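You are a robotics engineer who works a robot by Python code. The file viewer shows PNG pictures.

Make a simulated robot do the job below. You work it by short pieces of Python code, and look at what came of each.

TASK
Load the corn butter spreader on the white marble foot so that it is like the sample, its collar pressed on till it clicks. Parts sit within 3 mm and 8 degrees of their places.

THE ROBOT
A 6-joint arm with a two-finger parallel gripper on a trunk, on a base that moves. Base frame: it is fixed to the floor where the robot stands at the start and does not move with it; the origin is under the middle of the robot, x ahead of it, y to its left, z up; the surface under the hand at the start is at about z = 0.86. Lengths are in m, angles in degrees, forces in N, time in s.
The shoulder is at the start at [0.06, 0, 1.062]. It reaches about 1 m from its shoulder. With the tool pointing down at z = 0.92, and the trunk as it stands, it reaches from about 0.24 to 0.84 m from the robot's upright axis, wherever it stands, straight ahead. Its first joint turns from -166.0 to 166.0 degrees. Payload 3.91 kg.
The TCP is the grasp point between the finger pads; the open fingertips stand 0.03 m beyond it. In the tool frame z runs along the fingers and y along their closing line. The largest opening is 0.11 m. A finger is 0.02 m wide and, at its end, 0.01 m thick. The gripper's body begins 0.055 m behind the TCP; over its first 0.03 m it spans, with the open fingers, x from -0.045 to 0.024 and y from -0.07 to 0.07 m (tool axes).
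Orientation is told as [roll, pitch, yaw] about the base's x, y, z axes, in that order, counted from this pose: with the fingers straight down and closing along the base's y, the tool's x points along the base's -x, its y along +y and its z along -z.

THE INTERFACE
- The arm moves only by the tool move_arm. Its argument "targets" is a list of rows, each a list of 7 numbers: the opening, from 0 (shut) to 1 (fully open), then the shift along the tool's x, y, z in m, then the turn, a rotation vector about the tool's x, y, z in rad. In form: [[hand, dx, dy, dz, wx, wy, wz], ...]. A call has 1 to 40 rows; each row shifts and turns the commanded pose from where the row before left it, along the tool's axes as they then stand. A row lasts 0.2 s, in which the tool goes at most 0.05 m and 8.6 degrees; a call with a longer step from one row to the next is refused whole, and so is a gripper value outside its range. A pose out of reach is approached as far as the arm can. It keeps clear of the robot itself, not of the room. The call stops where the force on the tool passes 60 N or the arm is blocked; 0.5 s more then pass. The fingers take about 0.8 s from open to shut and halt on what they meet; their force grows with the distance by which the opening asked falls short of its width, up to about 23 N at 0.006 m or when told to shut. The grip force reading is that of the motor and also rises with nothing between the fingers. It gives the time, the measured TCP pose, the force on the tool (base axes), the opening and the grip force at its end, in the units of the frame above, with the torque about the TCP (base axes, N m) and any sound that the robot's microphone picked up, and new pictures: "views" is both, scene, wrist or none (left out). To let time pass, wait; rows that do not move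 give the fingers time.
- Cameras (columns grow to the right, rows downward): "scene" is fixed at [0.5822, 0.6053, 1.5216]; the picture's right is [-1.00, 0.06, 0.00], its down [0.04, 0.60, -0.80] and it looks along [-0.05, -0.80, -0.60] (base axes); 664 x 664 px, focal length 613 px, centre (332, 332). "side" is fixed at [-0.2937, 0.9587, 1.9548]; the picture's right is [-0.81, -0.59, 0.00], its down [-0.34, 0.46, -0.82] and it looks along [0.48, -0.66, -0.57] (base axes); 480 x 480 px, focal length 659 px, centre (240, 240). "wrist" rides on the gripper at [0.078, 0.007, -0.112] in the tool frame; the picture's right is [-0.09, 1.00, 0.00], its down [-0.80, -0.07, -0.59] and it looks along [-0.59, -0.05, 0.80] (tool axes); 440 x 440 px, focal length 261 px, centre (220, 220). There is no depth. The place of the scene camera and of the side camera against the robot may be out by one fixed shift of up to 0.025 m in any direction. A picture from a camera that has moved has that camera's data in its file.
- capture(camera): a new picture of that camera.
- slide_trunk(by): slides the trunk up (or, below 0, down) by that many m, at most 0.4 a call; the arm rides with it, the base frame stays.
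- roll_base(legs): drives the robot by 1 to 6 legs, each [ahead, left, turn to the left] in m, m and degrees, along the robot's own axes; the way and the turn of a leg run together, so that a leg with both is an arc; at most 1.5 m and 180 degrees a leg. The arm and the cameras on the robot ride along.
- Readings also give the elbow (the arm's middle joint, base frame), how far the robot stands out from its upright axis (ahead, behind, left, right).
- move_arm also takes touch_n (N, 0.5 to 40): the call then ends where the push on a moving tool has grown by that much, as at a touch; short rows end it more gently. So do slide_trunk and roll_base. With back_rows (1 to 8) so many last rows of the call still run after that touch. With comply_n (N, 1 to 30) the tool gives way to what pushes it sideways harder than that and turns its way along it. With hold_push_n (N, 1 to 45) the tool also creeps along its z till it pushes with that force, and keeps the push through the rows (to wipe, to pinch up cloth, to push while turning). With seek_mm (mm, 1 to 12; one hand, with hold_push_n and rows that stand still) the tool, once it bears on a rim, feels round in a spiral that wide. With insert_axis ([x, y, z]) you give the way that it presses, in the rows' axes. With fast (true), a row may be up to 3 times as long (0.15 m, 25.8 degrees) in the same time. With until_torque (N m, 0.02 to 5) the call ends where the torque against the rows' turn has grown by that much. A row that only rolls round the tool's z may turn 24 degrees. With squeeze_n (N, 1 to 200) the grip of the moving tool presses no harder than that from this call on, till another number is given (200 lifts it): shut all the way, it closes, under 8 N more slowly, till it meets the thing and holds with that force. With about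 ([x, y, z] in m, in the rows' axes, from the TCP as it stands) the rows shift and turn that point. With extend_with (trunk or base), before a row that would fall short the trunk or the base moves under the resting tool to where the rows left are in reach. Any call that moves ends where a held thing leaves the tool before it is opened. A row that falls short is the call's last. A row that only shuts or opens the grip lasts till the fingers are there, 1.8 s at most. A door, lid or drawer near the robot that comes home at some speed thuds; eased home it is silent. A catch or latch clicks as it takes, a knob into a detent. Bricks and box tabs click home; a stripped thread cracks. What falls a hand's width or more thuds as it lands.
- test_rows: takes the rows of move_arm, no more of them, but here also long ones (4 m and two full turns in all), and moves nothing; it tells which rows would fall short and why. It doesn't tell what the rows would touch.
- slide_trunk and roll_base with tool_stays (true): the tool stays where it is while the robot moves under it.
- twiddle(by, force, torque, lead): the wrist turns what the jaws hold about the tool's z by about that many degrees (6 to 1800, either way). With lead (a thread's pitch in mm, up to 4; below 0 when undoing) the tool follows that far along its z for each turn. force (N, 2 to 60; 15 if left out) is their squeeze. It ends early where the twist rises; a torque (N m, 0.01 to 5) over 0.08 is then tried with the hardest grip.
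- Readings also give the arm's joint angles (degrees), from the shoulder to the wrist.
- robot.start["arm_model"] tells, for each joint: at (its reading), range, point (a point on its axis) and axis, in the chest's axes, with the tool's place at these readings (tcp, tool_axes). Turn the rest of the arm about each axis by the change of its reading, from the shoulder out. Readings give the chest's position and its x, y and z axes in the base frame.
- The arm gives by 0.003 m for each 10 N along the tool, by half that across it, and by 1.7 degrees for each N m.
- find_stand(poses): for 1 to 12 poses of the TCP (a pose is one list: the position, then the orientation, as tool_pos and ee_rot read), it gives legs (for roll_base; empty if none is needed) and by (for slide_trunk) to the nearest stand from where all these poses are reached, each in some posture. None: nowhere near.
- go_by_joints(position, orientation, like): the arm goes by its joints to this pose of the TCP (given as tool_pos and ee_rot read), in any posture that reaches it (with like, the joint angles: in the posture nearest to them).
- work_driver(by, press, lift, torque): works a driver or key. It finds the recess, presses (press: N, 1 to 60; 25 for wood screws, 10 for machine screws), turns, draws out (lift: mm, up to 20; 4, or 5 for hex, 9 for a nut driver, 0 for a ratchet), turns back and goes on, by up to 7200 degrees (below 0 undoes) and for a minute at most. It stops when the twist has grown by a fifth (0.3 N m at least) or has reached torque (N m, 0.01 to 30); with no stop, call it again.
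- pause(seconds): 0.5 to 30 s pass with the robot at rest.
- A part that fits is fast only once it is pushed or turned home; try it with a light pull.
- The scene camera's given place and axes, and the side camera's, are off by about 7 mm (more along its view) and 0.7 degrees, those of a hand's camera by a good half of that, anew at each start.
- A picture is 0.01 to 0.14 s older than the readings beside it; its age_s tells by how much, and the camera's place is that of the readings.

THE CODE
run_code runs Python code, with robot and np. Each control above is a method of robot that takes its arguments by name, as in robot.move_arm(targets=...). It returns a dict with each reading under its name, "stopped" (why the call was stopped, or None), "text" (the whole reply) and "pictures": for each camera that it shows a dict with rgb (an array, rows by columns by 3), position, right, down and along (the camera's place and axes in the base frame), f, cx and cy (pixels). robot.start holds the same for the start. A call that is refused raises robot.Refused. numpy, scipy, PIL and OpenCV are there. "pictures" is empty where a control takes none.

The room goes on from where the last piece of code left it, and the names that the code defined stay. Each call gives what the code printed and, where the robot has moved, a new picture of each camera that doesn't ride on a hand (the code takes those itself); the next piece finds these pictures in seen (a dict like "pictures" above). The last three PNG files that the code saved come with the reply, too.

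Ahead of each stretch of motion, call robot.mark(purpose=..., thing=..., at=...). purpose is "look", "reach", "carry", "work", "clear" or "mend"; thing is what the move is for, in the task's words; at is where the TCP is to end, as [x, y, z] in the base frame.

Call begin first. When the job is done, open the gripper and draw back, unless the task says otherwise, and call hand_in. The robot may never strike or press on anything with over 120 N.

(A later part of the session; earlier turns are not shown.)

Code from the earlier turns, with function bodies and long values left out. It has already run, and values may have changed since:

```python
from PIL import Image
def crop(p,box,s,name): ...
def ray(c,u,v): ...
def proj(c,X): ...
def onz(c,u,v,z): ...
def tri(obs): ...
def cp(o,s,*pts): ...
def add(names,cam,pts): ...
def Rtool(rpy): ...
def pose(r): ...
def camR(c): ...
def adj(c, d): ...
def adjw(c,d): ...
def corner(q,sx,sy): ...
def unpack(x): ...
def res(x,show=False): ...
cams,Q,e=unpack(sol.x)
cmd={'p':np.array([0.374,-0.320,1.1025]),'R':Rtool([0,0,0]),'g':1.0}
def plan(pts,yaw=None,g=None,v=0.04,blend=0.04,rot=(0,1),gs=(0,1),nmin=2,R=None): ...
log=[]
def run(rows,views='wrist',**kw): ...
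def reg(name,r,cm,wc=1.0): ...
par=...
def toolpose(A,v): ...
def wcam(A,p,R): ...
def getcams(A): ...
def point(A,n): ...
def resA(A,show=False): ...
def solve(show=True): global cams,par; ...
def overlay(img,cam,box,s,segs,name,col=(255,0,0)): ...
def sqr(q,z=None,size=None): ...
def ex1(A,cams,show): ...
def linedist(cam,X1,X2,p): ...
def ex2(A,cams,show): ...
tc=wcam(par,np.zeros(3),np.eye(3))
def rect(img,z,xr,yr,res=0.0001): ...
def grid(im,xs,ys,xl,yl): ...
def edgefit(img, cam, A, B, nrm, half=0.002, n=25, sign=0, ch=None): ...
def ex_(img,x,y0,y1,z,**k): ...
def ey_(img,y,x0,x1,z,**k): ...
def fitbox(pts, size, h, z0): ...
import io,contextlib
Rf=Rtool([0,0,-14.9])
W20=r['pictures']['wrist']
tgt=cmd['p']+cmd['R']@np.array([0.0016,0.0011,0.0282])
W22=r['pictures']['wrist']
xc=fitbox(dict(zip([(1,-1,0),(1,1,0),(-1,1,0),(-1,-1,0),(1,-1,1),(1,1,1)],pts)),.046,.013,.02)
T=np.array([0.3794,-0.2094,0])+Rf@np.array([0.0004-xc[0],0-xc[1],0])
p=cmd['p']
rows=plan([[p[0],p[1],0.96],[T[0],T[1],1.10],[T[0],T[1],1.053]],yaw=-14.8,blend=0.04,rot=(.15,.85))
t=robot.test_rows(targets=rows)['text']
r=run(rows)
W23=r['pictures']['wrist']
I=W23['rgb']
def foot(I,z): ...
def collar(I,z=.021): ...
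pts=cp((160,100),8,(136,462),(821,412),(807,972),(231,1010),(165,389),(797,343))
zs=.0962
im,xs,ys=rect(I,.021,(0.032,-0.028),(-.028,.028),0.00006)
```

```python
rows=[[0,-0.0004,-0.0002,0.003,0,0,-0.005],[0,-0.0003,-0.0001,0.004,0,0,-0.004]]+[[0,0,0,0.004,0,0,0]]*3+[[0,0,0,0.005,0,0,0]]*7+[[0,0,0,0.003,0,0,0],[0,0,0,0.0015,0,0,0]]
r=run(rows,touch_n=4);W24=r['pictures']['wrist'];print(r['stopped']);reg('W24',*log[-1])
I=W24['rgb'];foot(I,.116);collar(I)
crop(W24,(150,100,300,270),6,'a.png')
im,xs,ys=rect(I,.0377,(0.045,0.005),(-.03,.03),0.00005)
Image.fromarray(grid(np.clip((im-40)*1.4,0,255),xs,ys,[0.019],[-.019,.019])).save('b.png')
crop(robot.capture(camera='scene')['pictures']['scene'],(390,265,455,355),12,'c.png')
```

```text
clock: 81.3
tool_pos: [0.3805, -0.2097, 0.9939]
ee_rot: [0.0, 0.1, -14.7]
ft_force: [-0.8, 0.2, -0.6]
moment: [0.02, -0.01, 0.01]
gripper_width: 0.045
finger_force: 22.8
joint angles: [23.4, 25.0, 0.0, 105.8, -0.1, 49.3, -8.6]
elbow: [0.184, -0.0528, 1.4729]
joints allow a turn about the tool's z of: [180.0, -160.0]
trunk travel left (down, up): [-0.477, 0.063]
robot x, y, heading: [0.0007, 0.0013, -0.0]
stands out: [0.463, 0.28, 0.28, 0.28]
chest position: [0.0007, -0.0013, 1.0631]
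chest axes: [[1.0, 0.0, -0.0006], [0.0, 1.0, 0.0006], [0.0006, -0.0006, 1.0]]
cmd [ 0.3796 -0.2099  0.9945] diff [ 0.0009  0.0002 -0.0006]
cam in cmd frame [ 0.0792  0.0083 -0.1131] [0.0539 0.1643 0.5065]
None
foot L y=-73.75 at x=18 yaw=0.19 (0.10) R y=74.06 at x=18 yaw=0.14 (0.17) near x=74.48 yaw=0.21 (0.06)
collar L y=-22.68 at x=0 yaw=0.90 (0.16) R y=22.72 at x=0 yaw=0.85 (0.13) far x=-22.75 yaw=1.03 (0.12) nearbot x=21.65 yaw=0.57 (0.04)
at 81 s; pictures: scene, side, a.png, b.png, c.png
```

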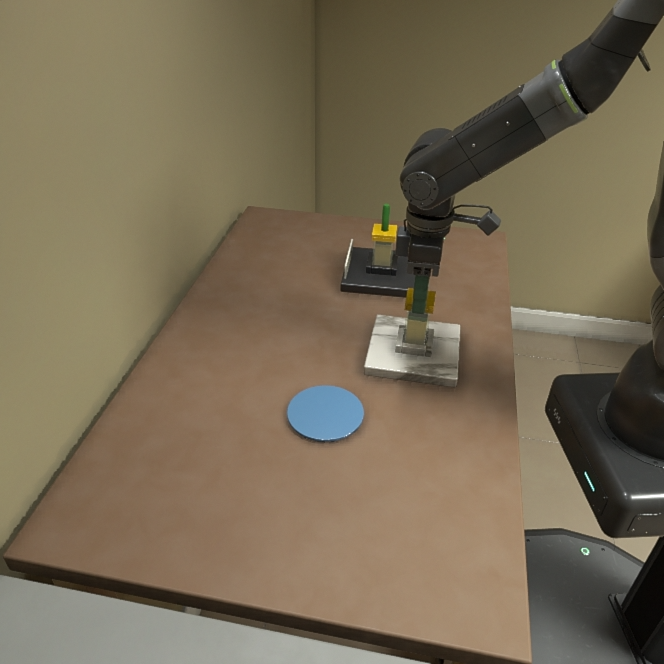

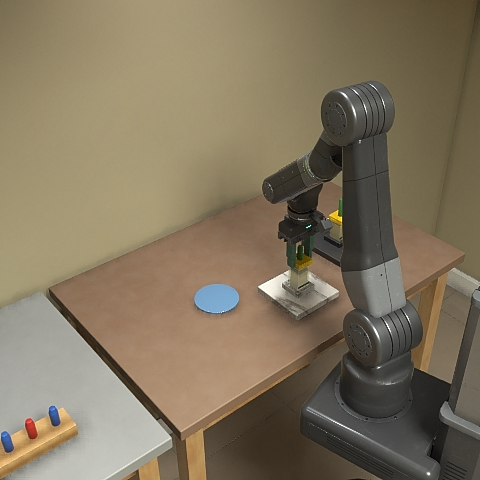

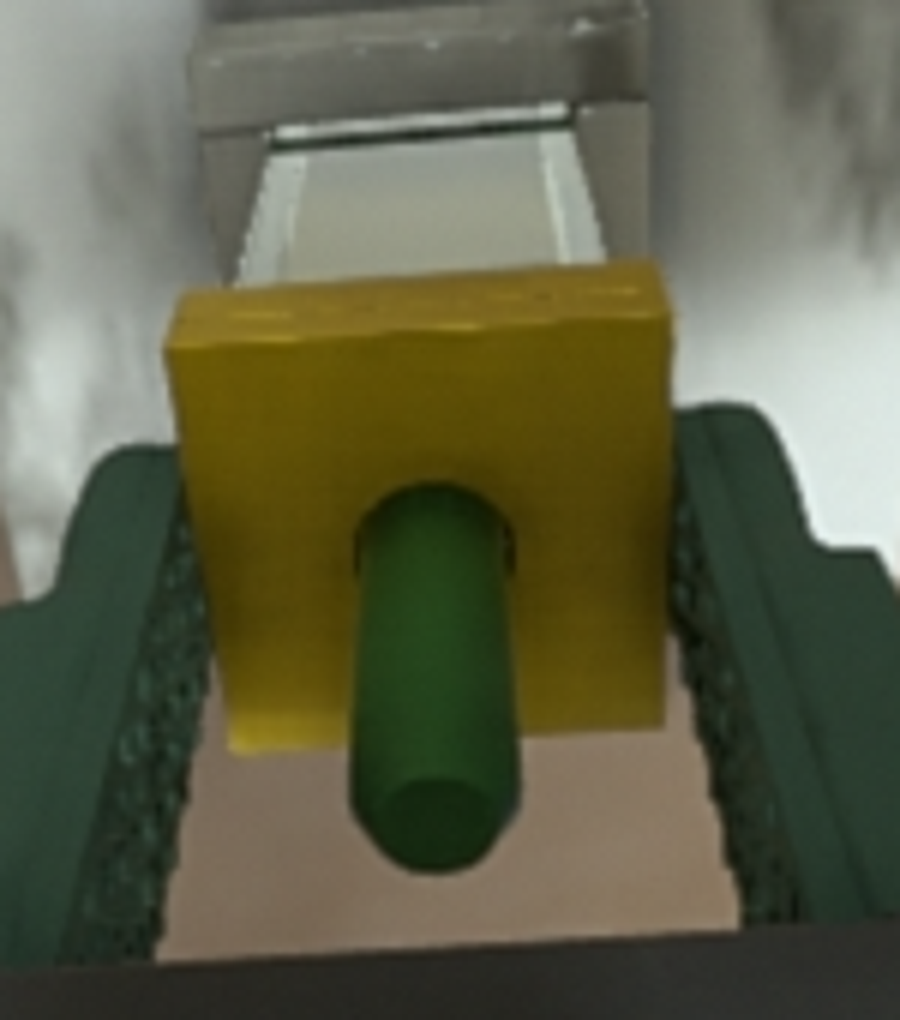

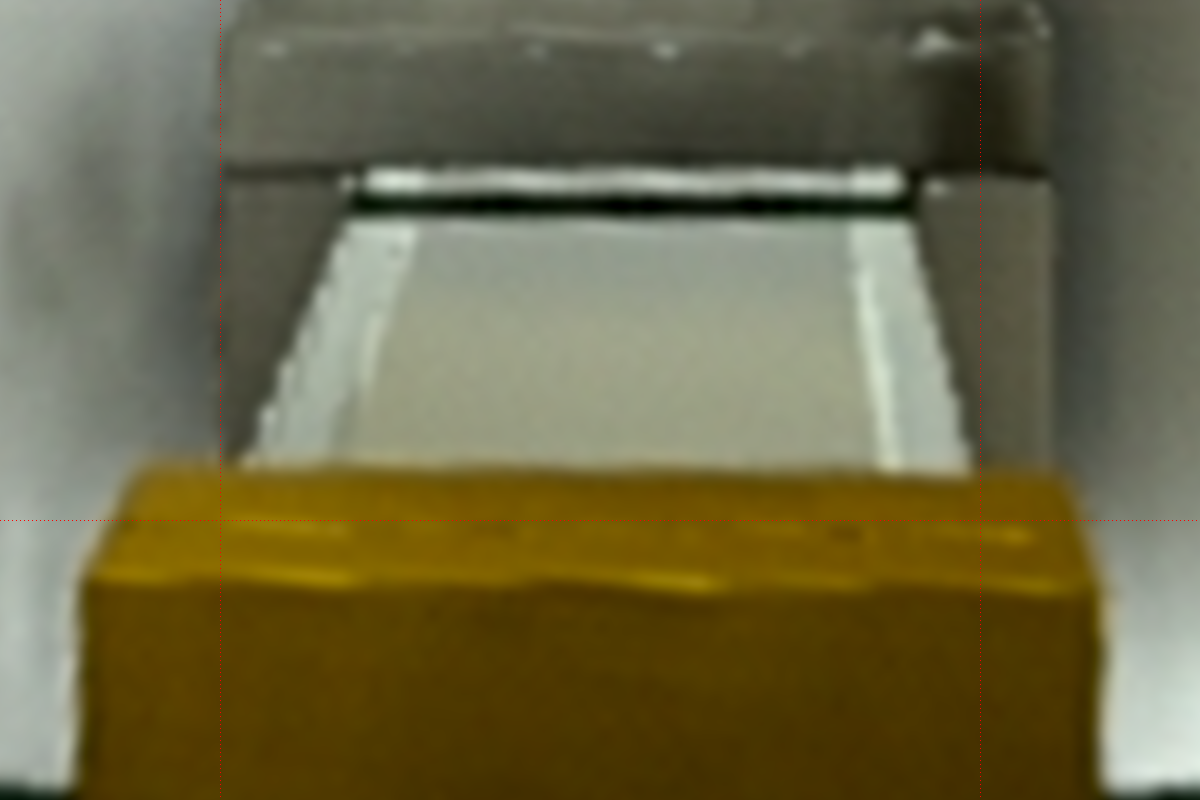

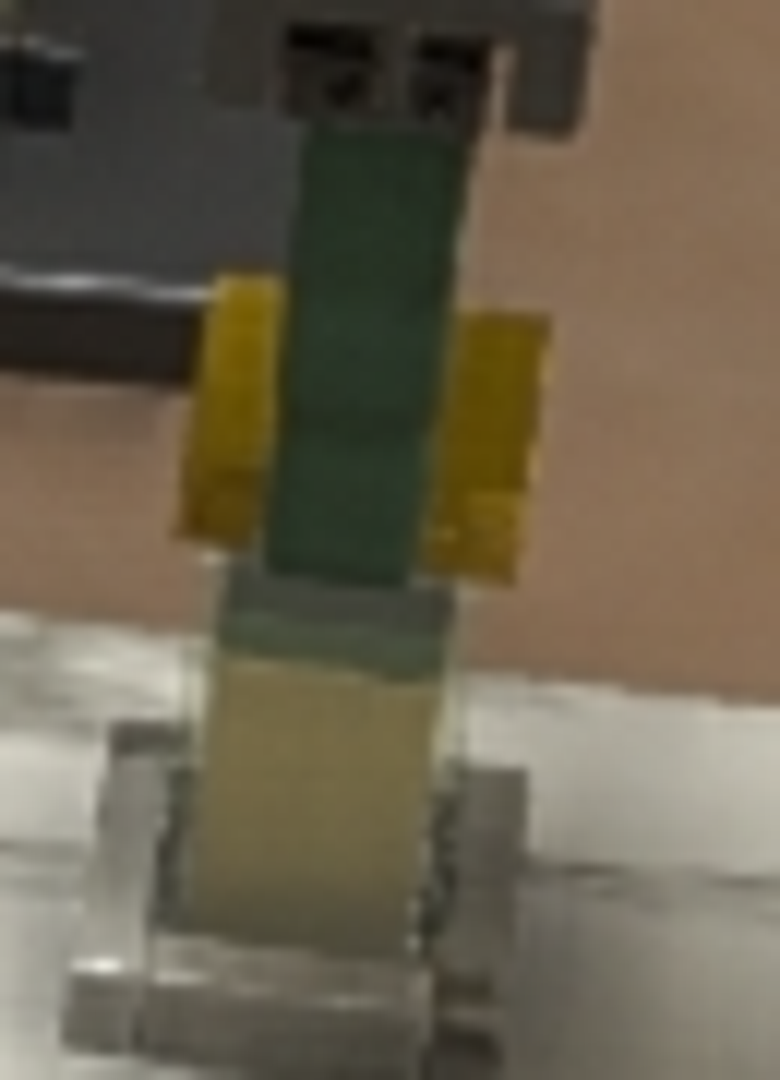

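```python
robot.mark(purpose='work',thing='press the collar onto the sleeve till it clicks',at=[0.3796,-0.2099,0.984])
z24=cmd['p'][2]
rows=[[0,0,0.0001,0.001,0,0,-0.008],[0,0,0,0.0012,0,0,0]]+[[0,0,0,0.0015,0,0,0]]*8
r=run(rows,touch_n=8);W25=r['pictures']['wrist'];print(r['stopped'])
I=W25['rgb'];collar(I)
crop(W25,(150,100,300,270),6,'a.png')
crop(robot.capture(camera='scene')['pictures']['scene'],(390,265,455,355),12,'c.png')
```

```text
clock: 83.5
tool_pos: [0.38, -0.2099, 0.9832]
ee_rot: [0.2, 0.2, -14.3]
ft_force: [0.8, 1.0, 4.7]
moment: [0.01, 0.0, 0.0]
gripper_width: 0.045
finger_force: 22.7
joint angles: [23.5, 26.4, 0.0, 106.3, 0.0, 47.4, -9.3]
elbow: [0.196, -0.0567, 1.4685]
joints allow a turn about the tool's z of: [180.0, -160.0]
trunk travel left (down, up): [-0.477, 0.063]
robot x, y, heading: [0.0007, 0.0013, -0.0]
stands out: [0.464, 0.28, 0.28, 0.28]
chest position: [0.0006, -0.0011, 1.0632]
chest axes: [[1.0, 0.0001, -0.0006], [0.0, 1.0, 0.0004], [0.0006, -0.0004, 1.0]]
heard: snap
cmd [ 0.3796 -0.2098  0.9803] diff [ 0.0004 -0.0001  0.0029]
cam in cmd frame [ 0.0784  0.0079 -0.1145] [0.0335 0.0869 0.4162]
None
collar L y=-22.66 at x=0 yaw=0.91 (0.15) R y=22.67 at x=0 yaw=1.14 (0.18) far x=-22.76 yaw=0.95 (0.16) nearbot x=21.71 yaw=-0.32 (0.10)
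at 84 s; pictures: scene, side, a.png, c.png
```

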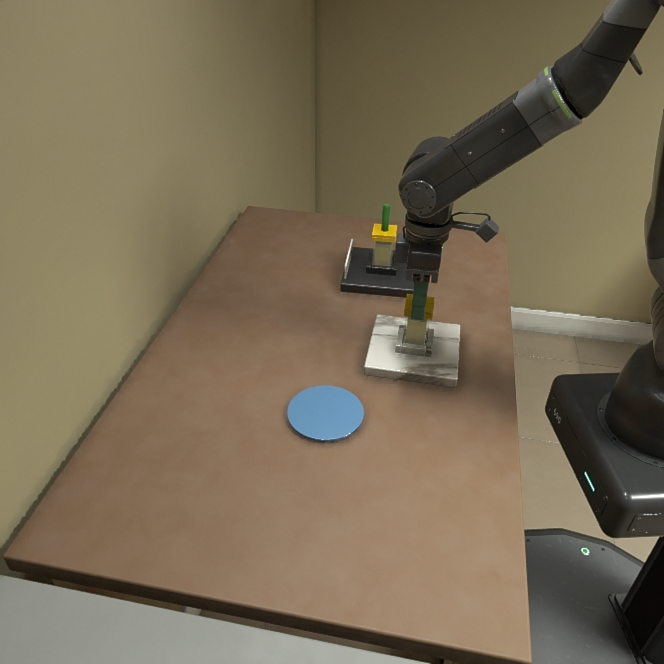

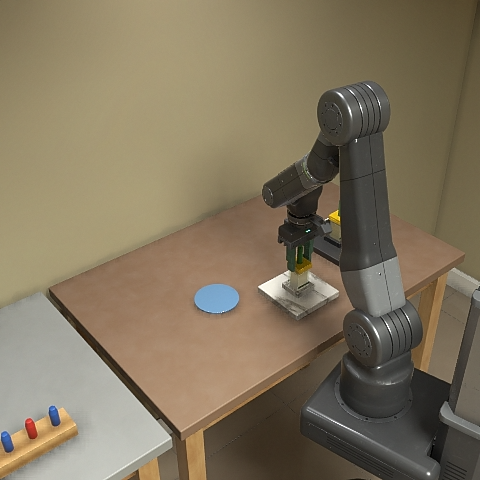

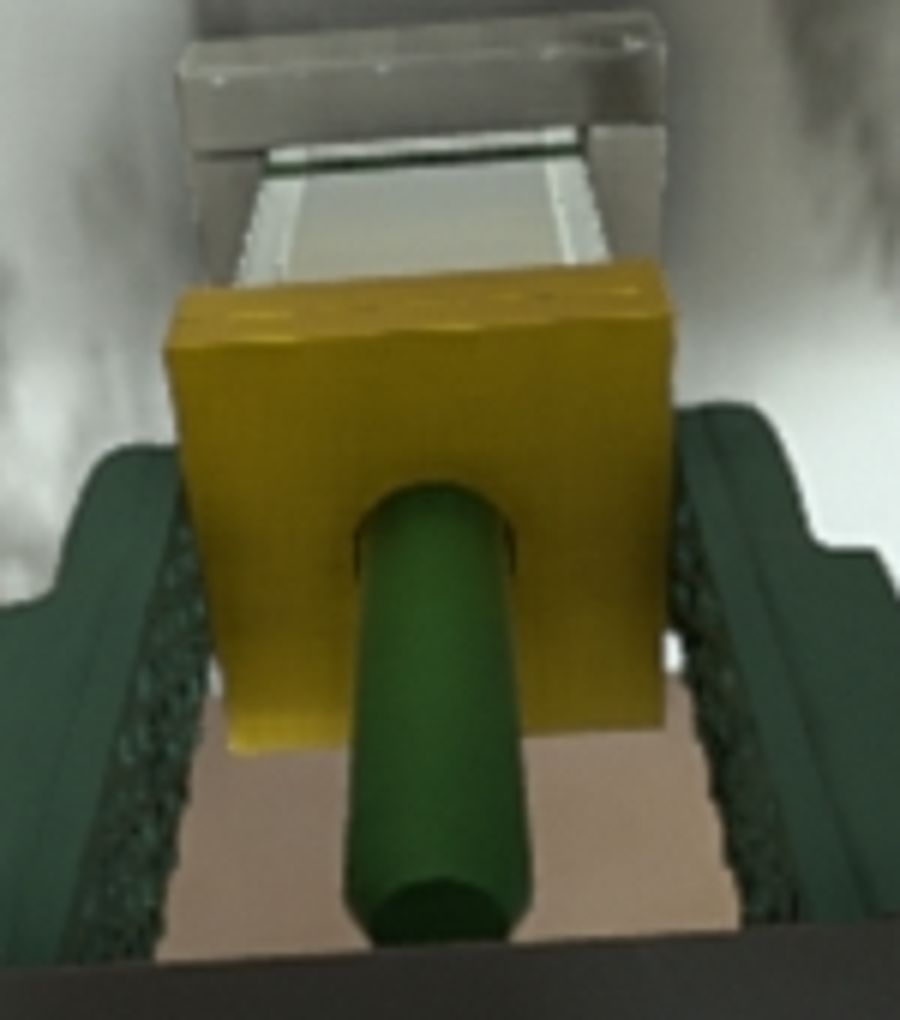

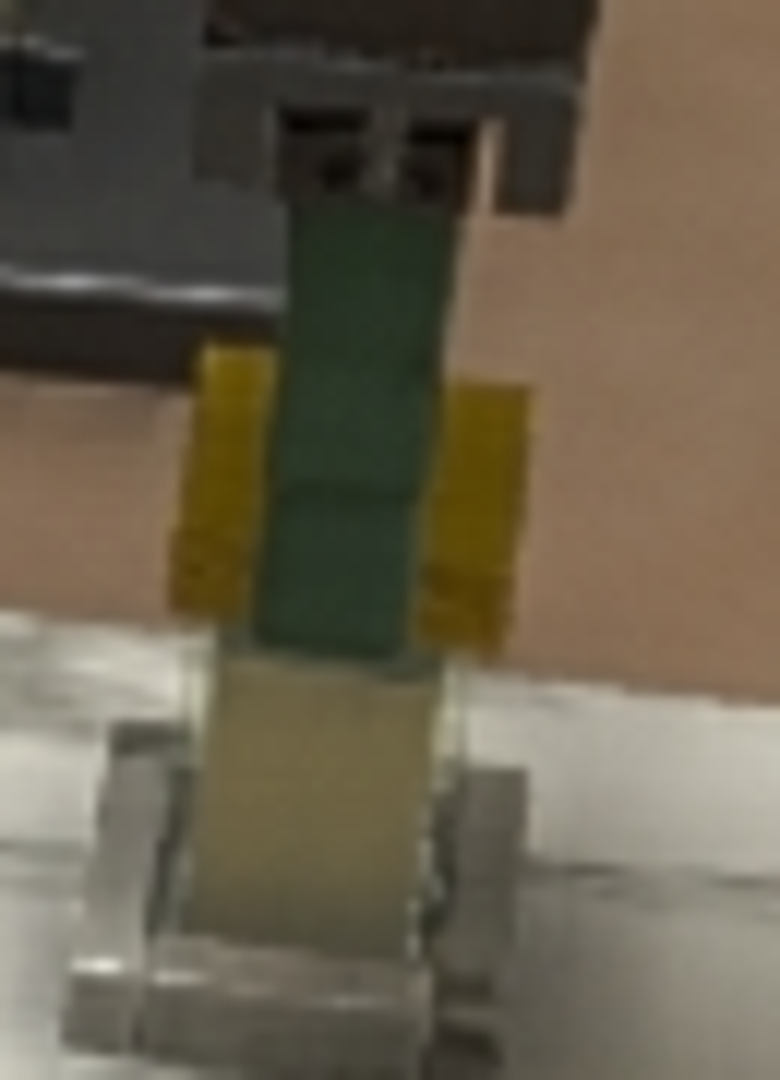

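```python
robot.mark(purpose='work',thing='check the collar with a light pull',at=[0.3796,-0.2099,0.986])
r=run([[0,0,0,-0.002,0,0,0]]*3,touch_n=8);W26=r['pictures']['wrist'];print(r['stopped'])
for W in (W24,W25,W26):
    I=W['rgb'];print('stripe',ex_(I,.0185,-.012,.012,.080,sign=-1,half=.003),'foot near',ex_(I,.075,-.065,.065,.121,half=.003),ey_(I,-.074,-.03,.065,.1045,half=.005),ey_(I,.074,-.03,.065,.1045,half=.005))
a=crop(W25,(175,100,275,165),10,'a.png');b=crop(W26,(175,100,275,165),10,'a.png')
Image.fromarray(np.vstack([np.array(a),np.array(b)])).save('a.png')
```

```text
clock: 84.5
tool_pos: [0.3805, -0.2091, 0.9863]
ee_rot: [0.1, 0.1, -14.3]
ft_force: [1.1, 0.0, -0.6]
moment: [-0.02, -0.04, 0.02]
gripper_width: 0.045
finger_force: 23.2
joint angles: [23.3, 25.9, 0.0, 106.3, -0.1, 47.9, -9.1]
elbow: [0.1919, -0.0593, 1.4689]
joints allow a turn about the tool's z of: [180.0, -160.0]
trunk travel left (down, up): [-0.477, 0.063]
robot x, y, heading: [0.0007, 0.0013, -0.0]
stands out: [0.463, 0.28, 0.28, 0.28]
chest position: [0.0006, -0.0013, 1.0631]
chest axes: [[1.0, 0.0, -0.0006], [0.0, 1.0, 0.0006], [0.0006, -0.0006, 1.0]]
cmd [ 0.3796 -0.2098  0.9863] diff [ 0.0009  0.0007 -0.    ]
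cam in cmd frame [ 0.0788  0.0081 -0.1132] [0.0908 0.0421 0.4672]
None
stripe x=21.36 yaw=-0.00 (0.05) foot near x=74.60 yaw=0.20 (0.05) y=-69.80 at x=18 yaw=0.15 (0.08) y=70.56 at x=18 yaw=0.15 (0.16)
stripe x=19.00 yaw=0.84 (0.02) foot near x=74.86 yaw=0.71 (0.07) y=-73.54 at x=18 yaw=0.79 (0.09) y=74.48 at x=18 yaw=0.72 (0.14)
stripe x=18.88 yaw=0.77 (0.02) foot near x=74.62 yaw=0.73 (0.07) y=-72.40 at x=18 yaw=0.66 (0.07) y=73.52 at x=18 yaw=0.76 (0.09)
at 85 s; pictures: scene, side, a.png
```

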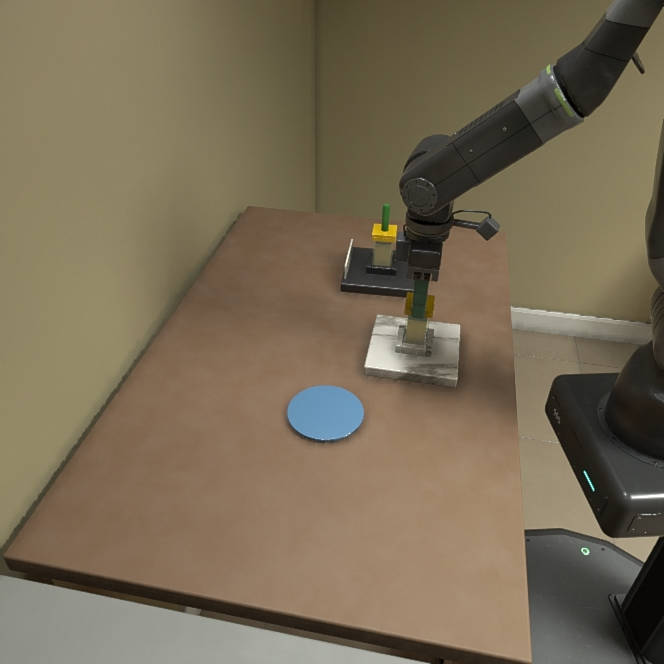

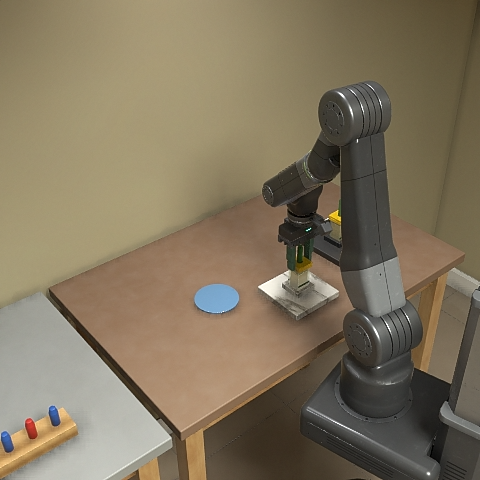

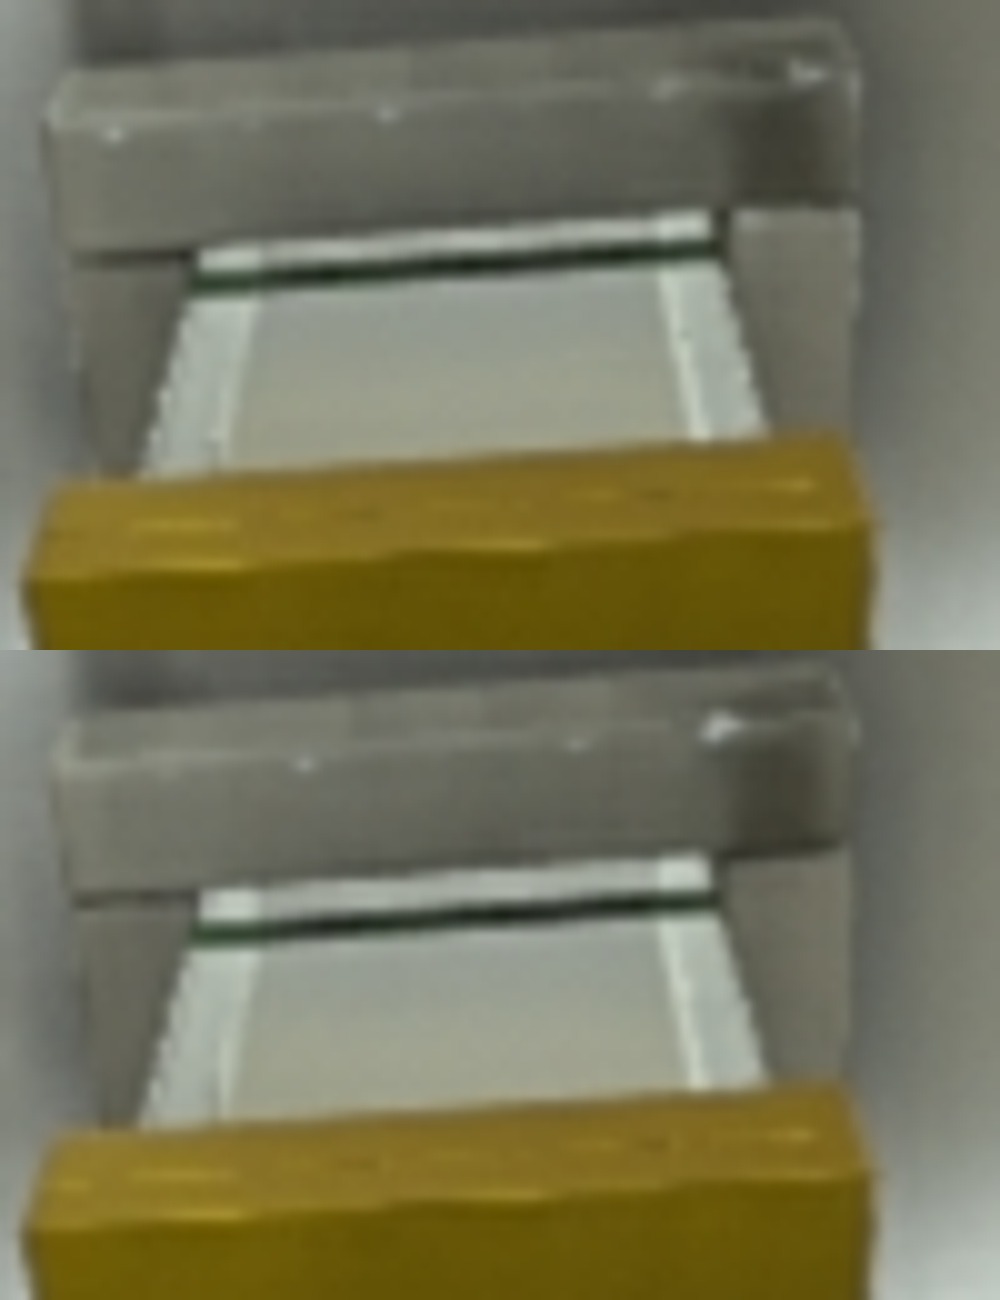

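```python
robot.mark(purpose='work',thing='press the collar and sleeve home on the marble foot',at=[0.3796,-0.2099,0.983])
r=run([[0,0,0,0.002,0,0,0]]*3+[[0,0,0,0.001,0,0,0]],touch_n=12);W27=r['pictures']['wrist'];print(r['stopped'])
I=W27['rgb'];print('stripe',ex_(I,.0185,-.012,.012,.080,sign=-1,half=.003),ey_(I,-.074,-.03,.065,.1045,half=.005),ey_(I,.074,-.03,.065,.1045,half=.005))
assert r['tool_pos'][2]<0.985
if r['stopped']:cmd['p'][2]=0.983
robot.mark(purpose='clear',thing='loaded corn butter spreader',at=[0.38,-0.21,1.11])
r=run([[0,0,0,-0.0025,0,0,0],[0.75,0,0,0,0,0,0]]);W28=r['pictures']['wrist']
assert r['gripper_width']>0.06
p=cmd['p']
r=run(plan([[p[0],p[1],1.11]],g=1.0,v=0.035));W29=r['pictures']['wrist'];reg('W29',*log[-1])
crop(W29,(0,20,300,240),4,'a.png')
SF=robot.capture(camera='scene')['pictures']['scene'];crop(SF,(330,190,470,395),6,'b.png')
DF=robot.capture(camera='side')['pictures']['side'];crop(DF,(250,190,380,325),8,'c.png')
```

```text
clock: 85.5
tool_pos: [0.3801, -0.2091, 0.9829]
ee_rot: [0.1, 0.2, -14.3]
ft_force: [1.4, 1.7, 8.2]
moment: [0.1, 0.08, 0.01]
gripper_width: 0.045
finger_force: 22.9
joint angles: [23.3, 26.5, 0.0, 106.3, -0.1, 47.3, -9.1]
elbow: [0.1929, -0.0563, 1.4693]
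joints allow a turn about the tool's z of: [180.0, -160.0]
trunk travel left (down, up): [-0.477, 0.063]
robot x, y, heading: [0.0007, 0.0013, -0.0]
stands out: [0.464, 0.28, 0.28, 0.28]
chest position: [0.0004, -0.0011, 1.0633]
chest axes: [[1.0, 0.0, -0.0004], [0.0, 1.0, 0.0003], [0.0004, -0.0003, 1.0]]
cmd [ 0.3796 -0.2098  0.9793] diff [0.0005 0.0007 0.0036]
cam in cmd frame [ 0.0776  0.0079 -0.1151] [-0.0269  0.1402  0.4274]
None
stripe x=18.92 yaw=0.71 (0.02) y=-74.03 at x=18 yaw=0.72 (0.08) y=74.26 at x=18 yaw=0.69 (0.11)
clock: 86.4
tool_pos: [0.3805, -0.2102, 0.9824]
ee_rot: [0.0, 0.4, -14.4]
ft_force: [-0.5, 0.6, 0.5]
moment: [0.0, -0.02, -0.01]
gripper_width: 0.0827
finger_force: 0.2
joint angles: [23.5, 26.5, 0.0, 106.3, 0.0, 47.4, -9.2]
elbow: [0.1957, -0.0623, 1.4703]
joints allow a turn about the tool's z of: [180.0, -160.0]
trunk travel left (down, up): [-0.477, 0.063]
robot x, y, heading: [0.0007, 0.0013, -0.0]
stands out: [0.464, 0.28, 0.28, 0.28]
chest position: [0.0007, -0.0013, 1.0631]
chest axes: [[1.0, -0.0001, -0.0006], [0.0001, 1.0, 0.0006], [0.0006, -0.0006, 1.0]]
cmd [ 0.3796 -0.2098  0.9818] diff [ 0.0009 -0.0004  0.0006]
cam in cmd frame [ 0.0785  0.0082 -0.1129] [-0.1514  0.2252  0.3659]
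clock: 87.8
tool_pos: [0.378, -0.2087, 1.1112]
ee_rot: [0.1, 0.1, -14.2]
ft_force: [-0.1, -0.5, 0.0]
moment: [-0.01, 0.01, -0.02]
gripper_width: 0.1099
finger_force: 0.1
joint angles: [23.5, 14.2, 0.0, 96.6, 0.1, 69.2, -9.3]
elbow: [0.1123, -0.0224, 1.4905]
joints allow a turn about the tool's z of: [180.0, -160.0]
trunk travel left (down, up): [-0.477, 0.063]
robot x, y, heading: [0.0007, 0.0013, -0.0]
stands out: [0.456, 0.28, 0.28, 0.28]
chest position: [0.0004, -0.0012, 1.0631]
chest axes: [[1.0, 0.0, -0.0003], [0.0, 1.0, 0.0005], [0.0003, -0.0005, 1.0]]
cmd [ 0.3796 -0.2098  1.11  ] diff [-0.0016  0.0011  0.0012]
cam in cmd frame [ 0.0795  0.007  -0.1136] [-0.0606 -0.0023  0.4052]
at 88 s; pictures: scene, side, a.png, b.png, c.png
```

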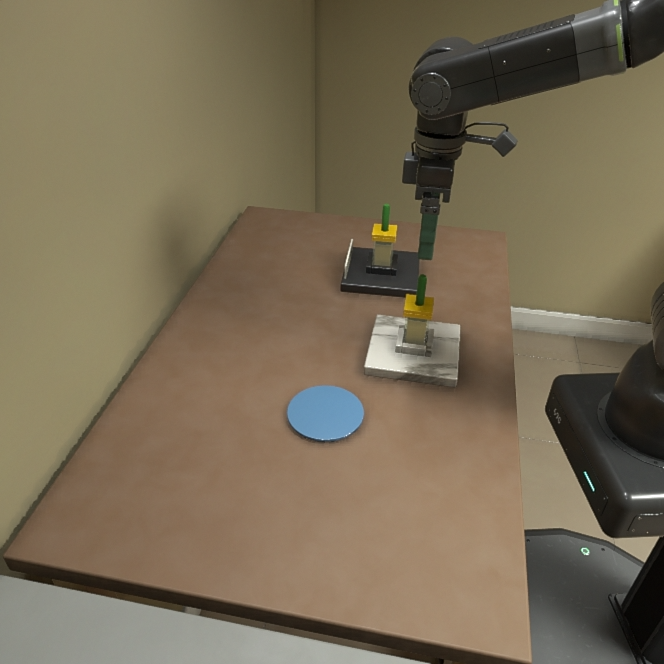

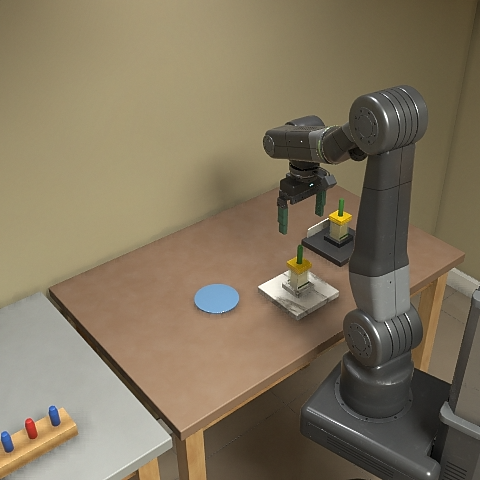

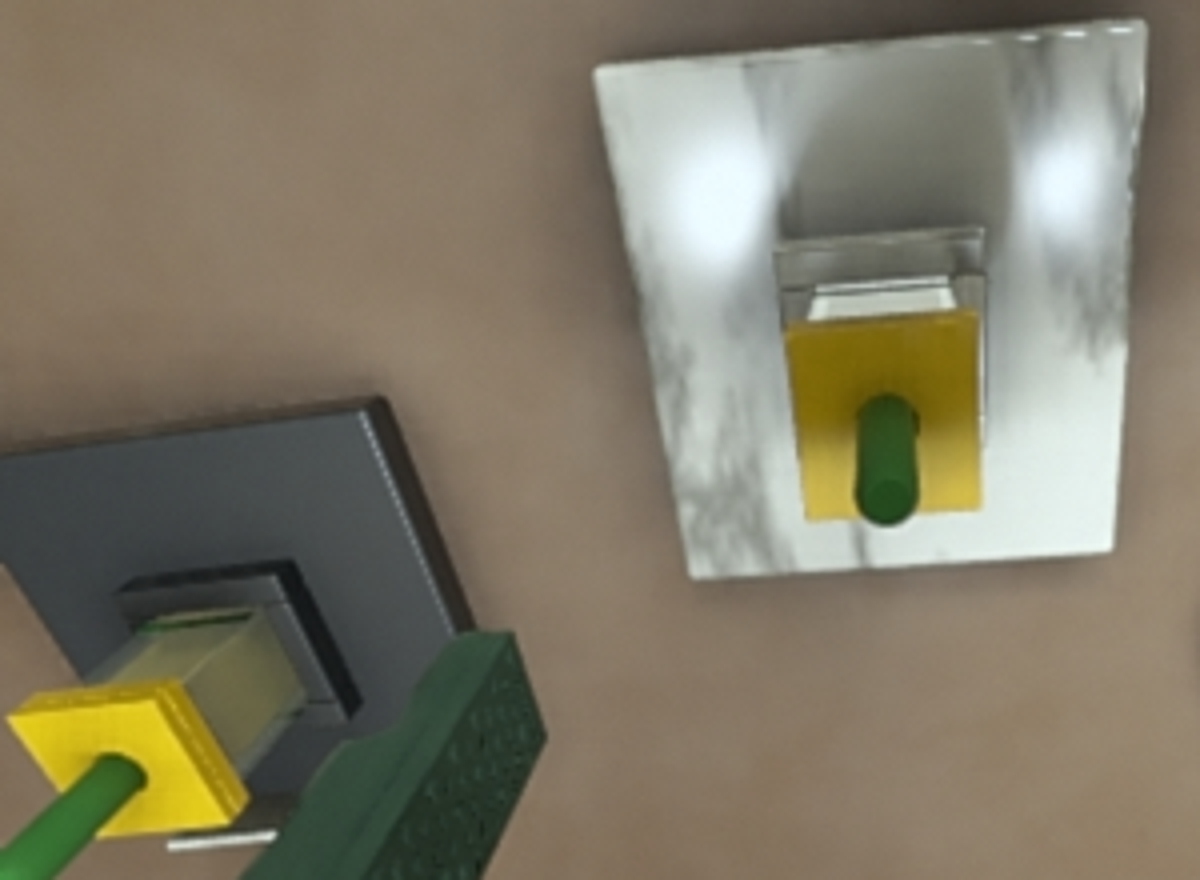

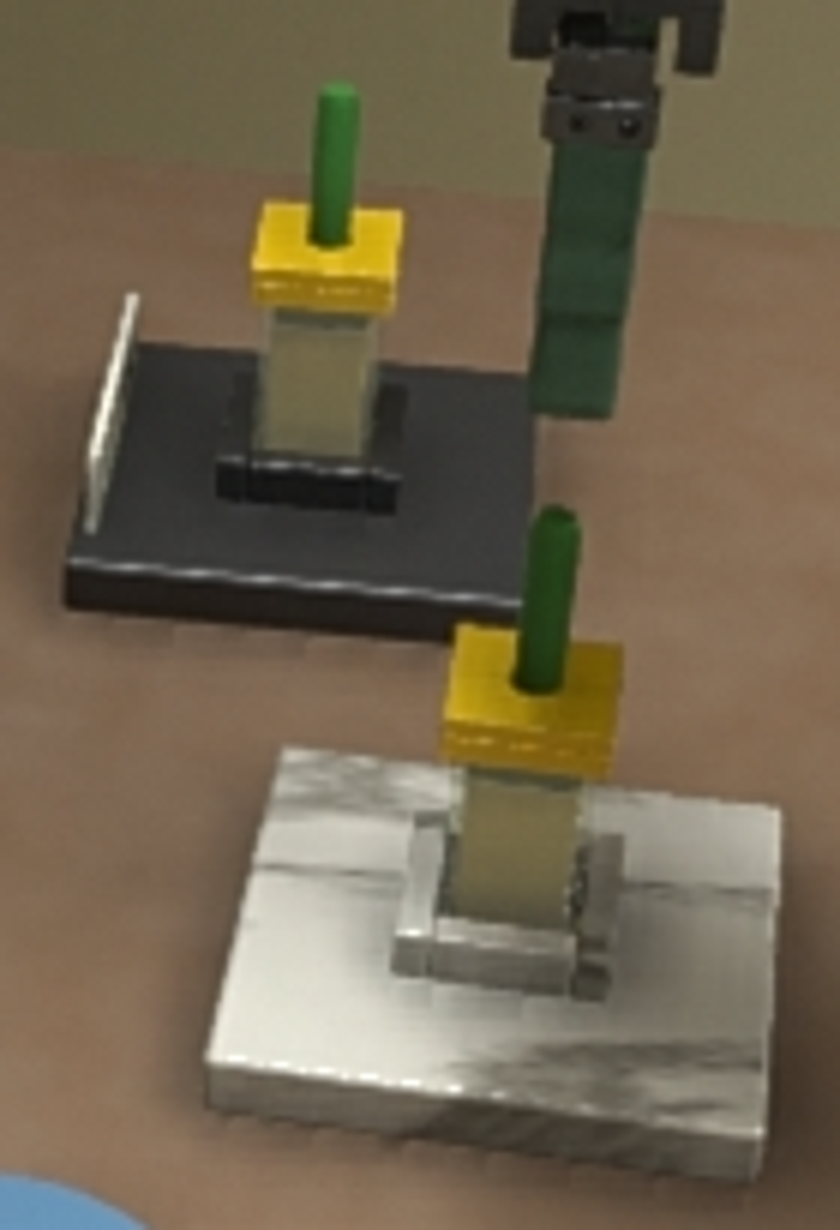

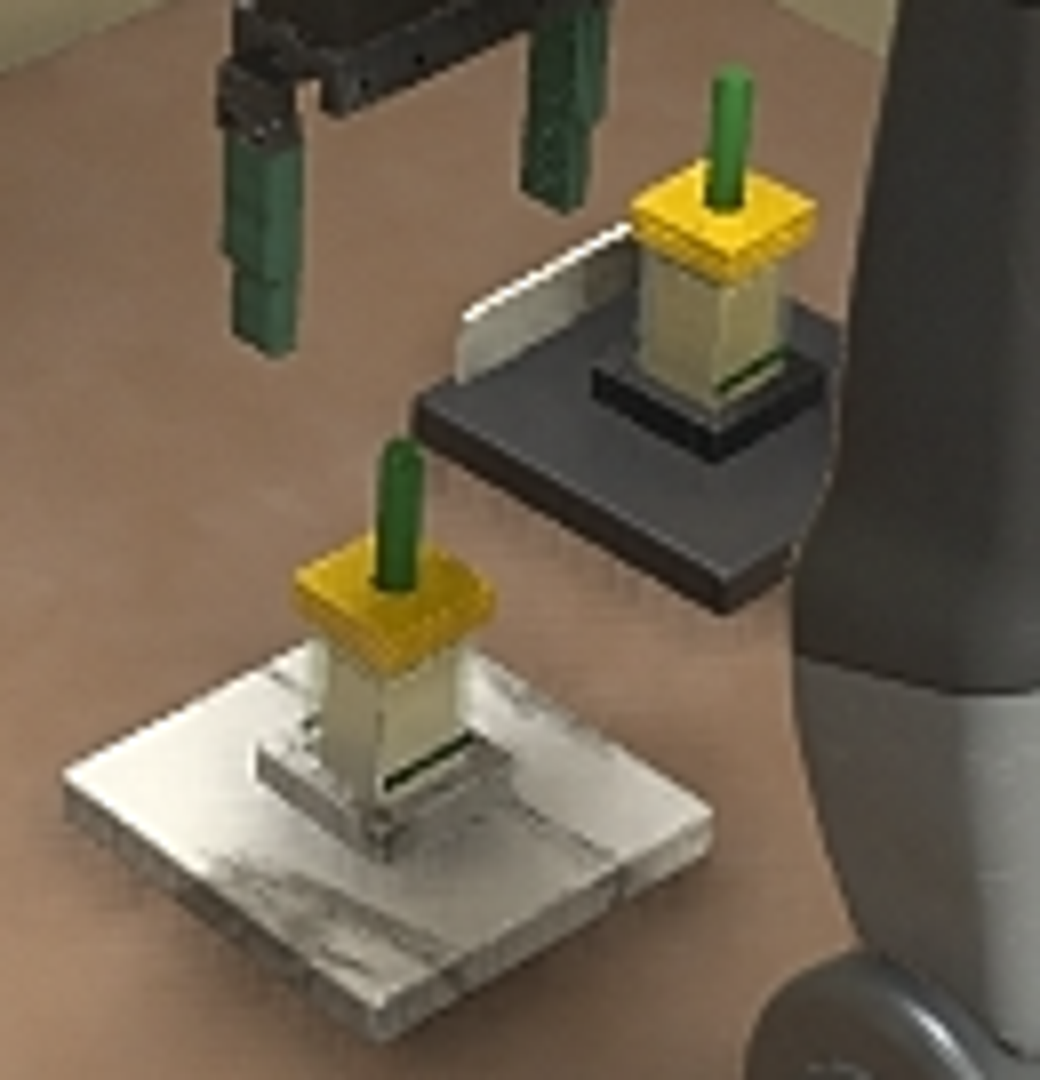

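```python
add(['m+-','m--','m-+','m++'],'S',cp((330,190),6,(456,624),(624,644),(617,731),(442,712)))
add(['m--','m-+','m++'],'D',cp((250,190),8,(498,590),(391,644),(293,578)))
add(['m--','m-+','m++','m+-'],'W29',cp((0,20),4,(784,331),(979,313),(984,509),(805,521)))
add(['f--','f-+','f++','f+-'],'W29',cp((0,20),4,(592,69),(1149,19),(1114,551),(690,581)))
add(['k--','k-+','k++'],'W29',cp((0,20),4,(7,717),(155,700),(228,826)))
par['m']=np.r_[par['f'][:2],.963,par['f'][3],.046]
with contextlib.redirect_stdout(io.StringIO()): solve(False)
for a,b in (('m','f'),('k','g')):print(a,'collar vs foot mm',(par[a][:3]-par[b][:3])*1e3,'yaw',np.degrees(par[a][3]-par[b][3]))
X,e_=tri([(cams['S'],cp((330,190),6,(556,516))[0]),(cams['D'],cp((250,190),8,(401,447))[0]),(cams['W29'],cp((0,20),4,(887,501))[0])])
print('rod top',X,e_,'foot',par['f'][:2],'sample rod',par['rod'])
```

```text
m collar vs foot mm [ 0.1075  0.074  85.4769] yaw 0.2404411369441428
k collar vs foot mm [ 0.7029  0.332  85.0435] yaw 0.10570103557036753
rod top [ 0.379  -0.2094  1.0152] [array([-0.1,  0. ]), array([ 0.1, -0. ]), array([0.3, 0.1])] foot [ 0.3789 -0.2093] sample rod [1.0149]
at 88 s; pictures: none, as the robot has not moved
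```

Request:
hand_in()

```text
Handed in.
```

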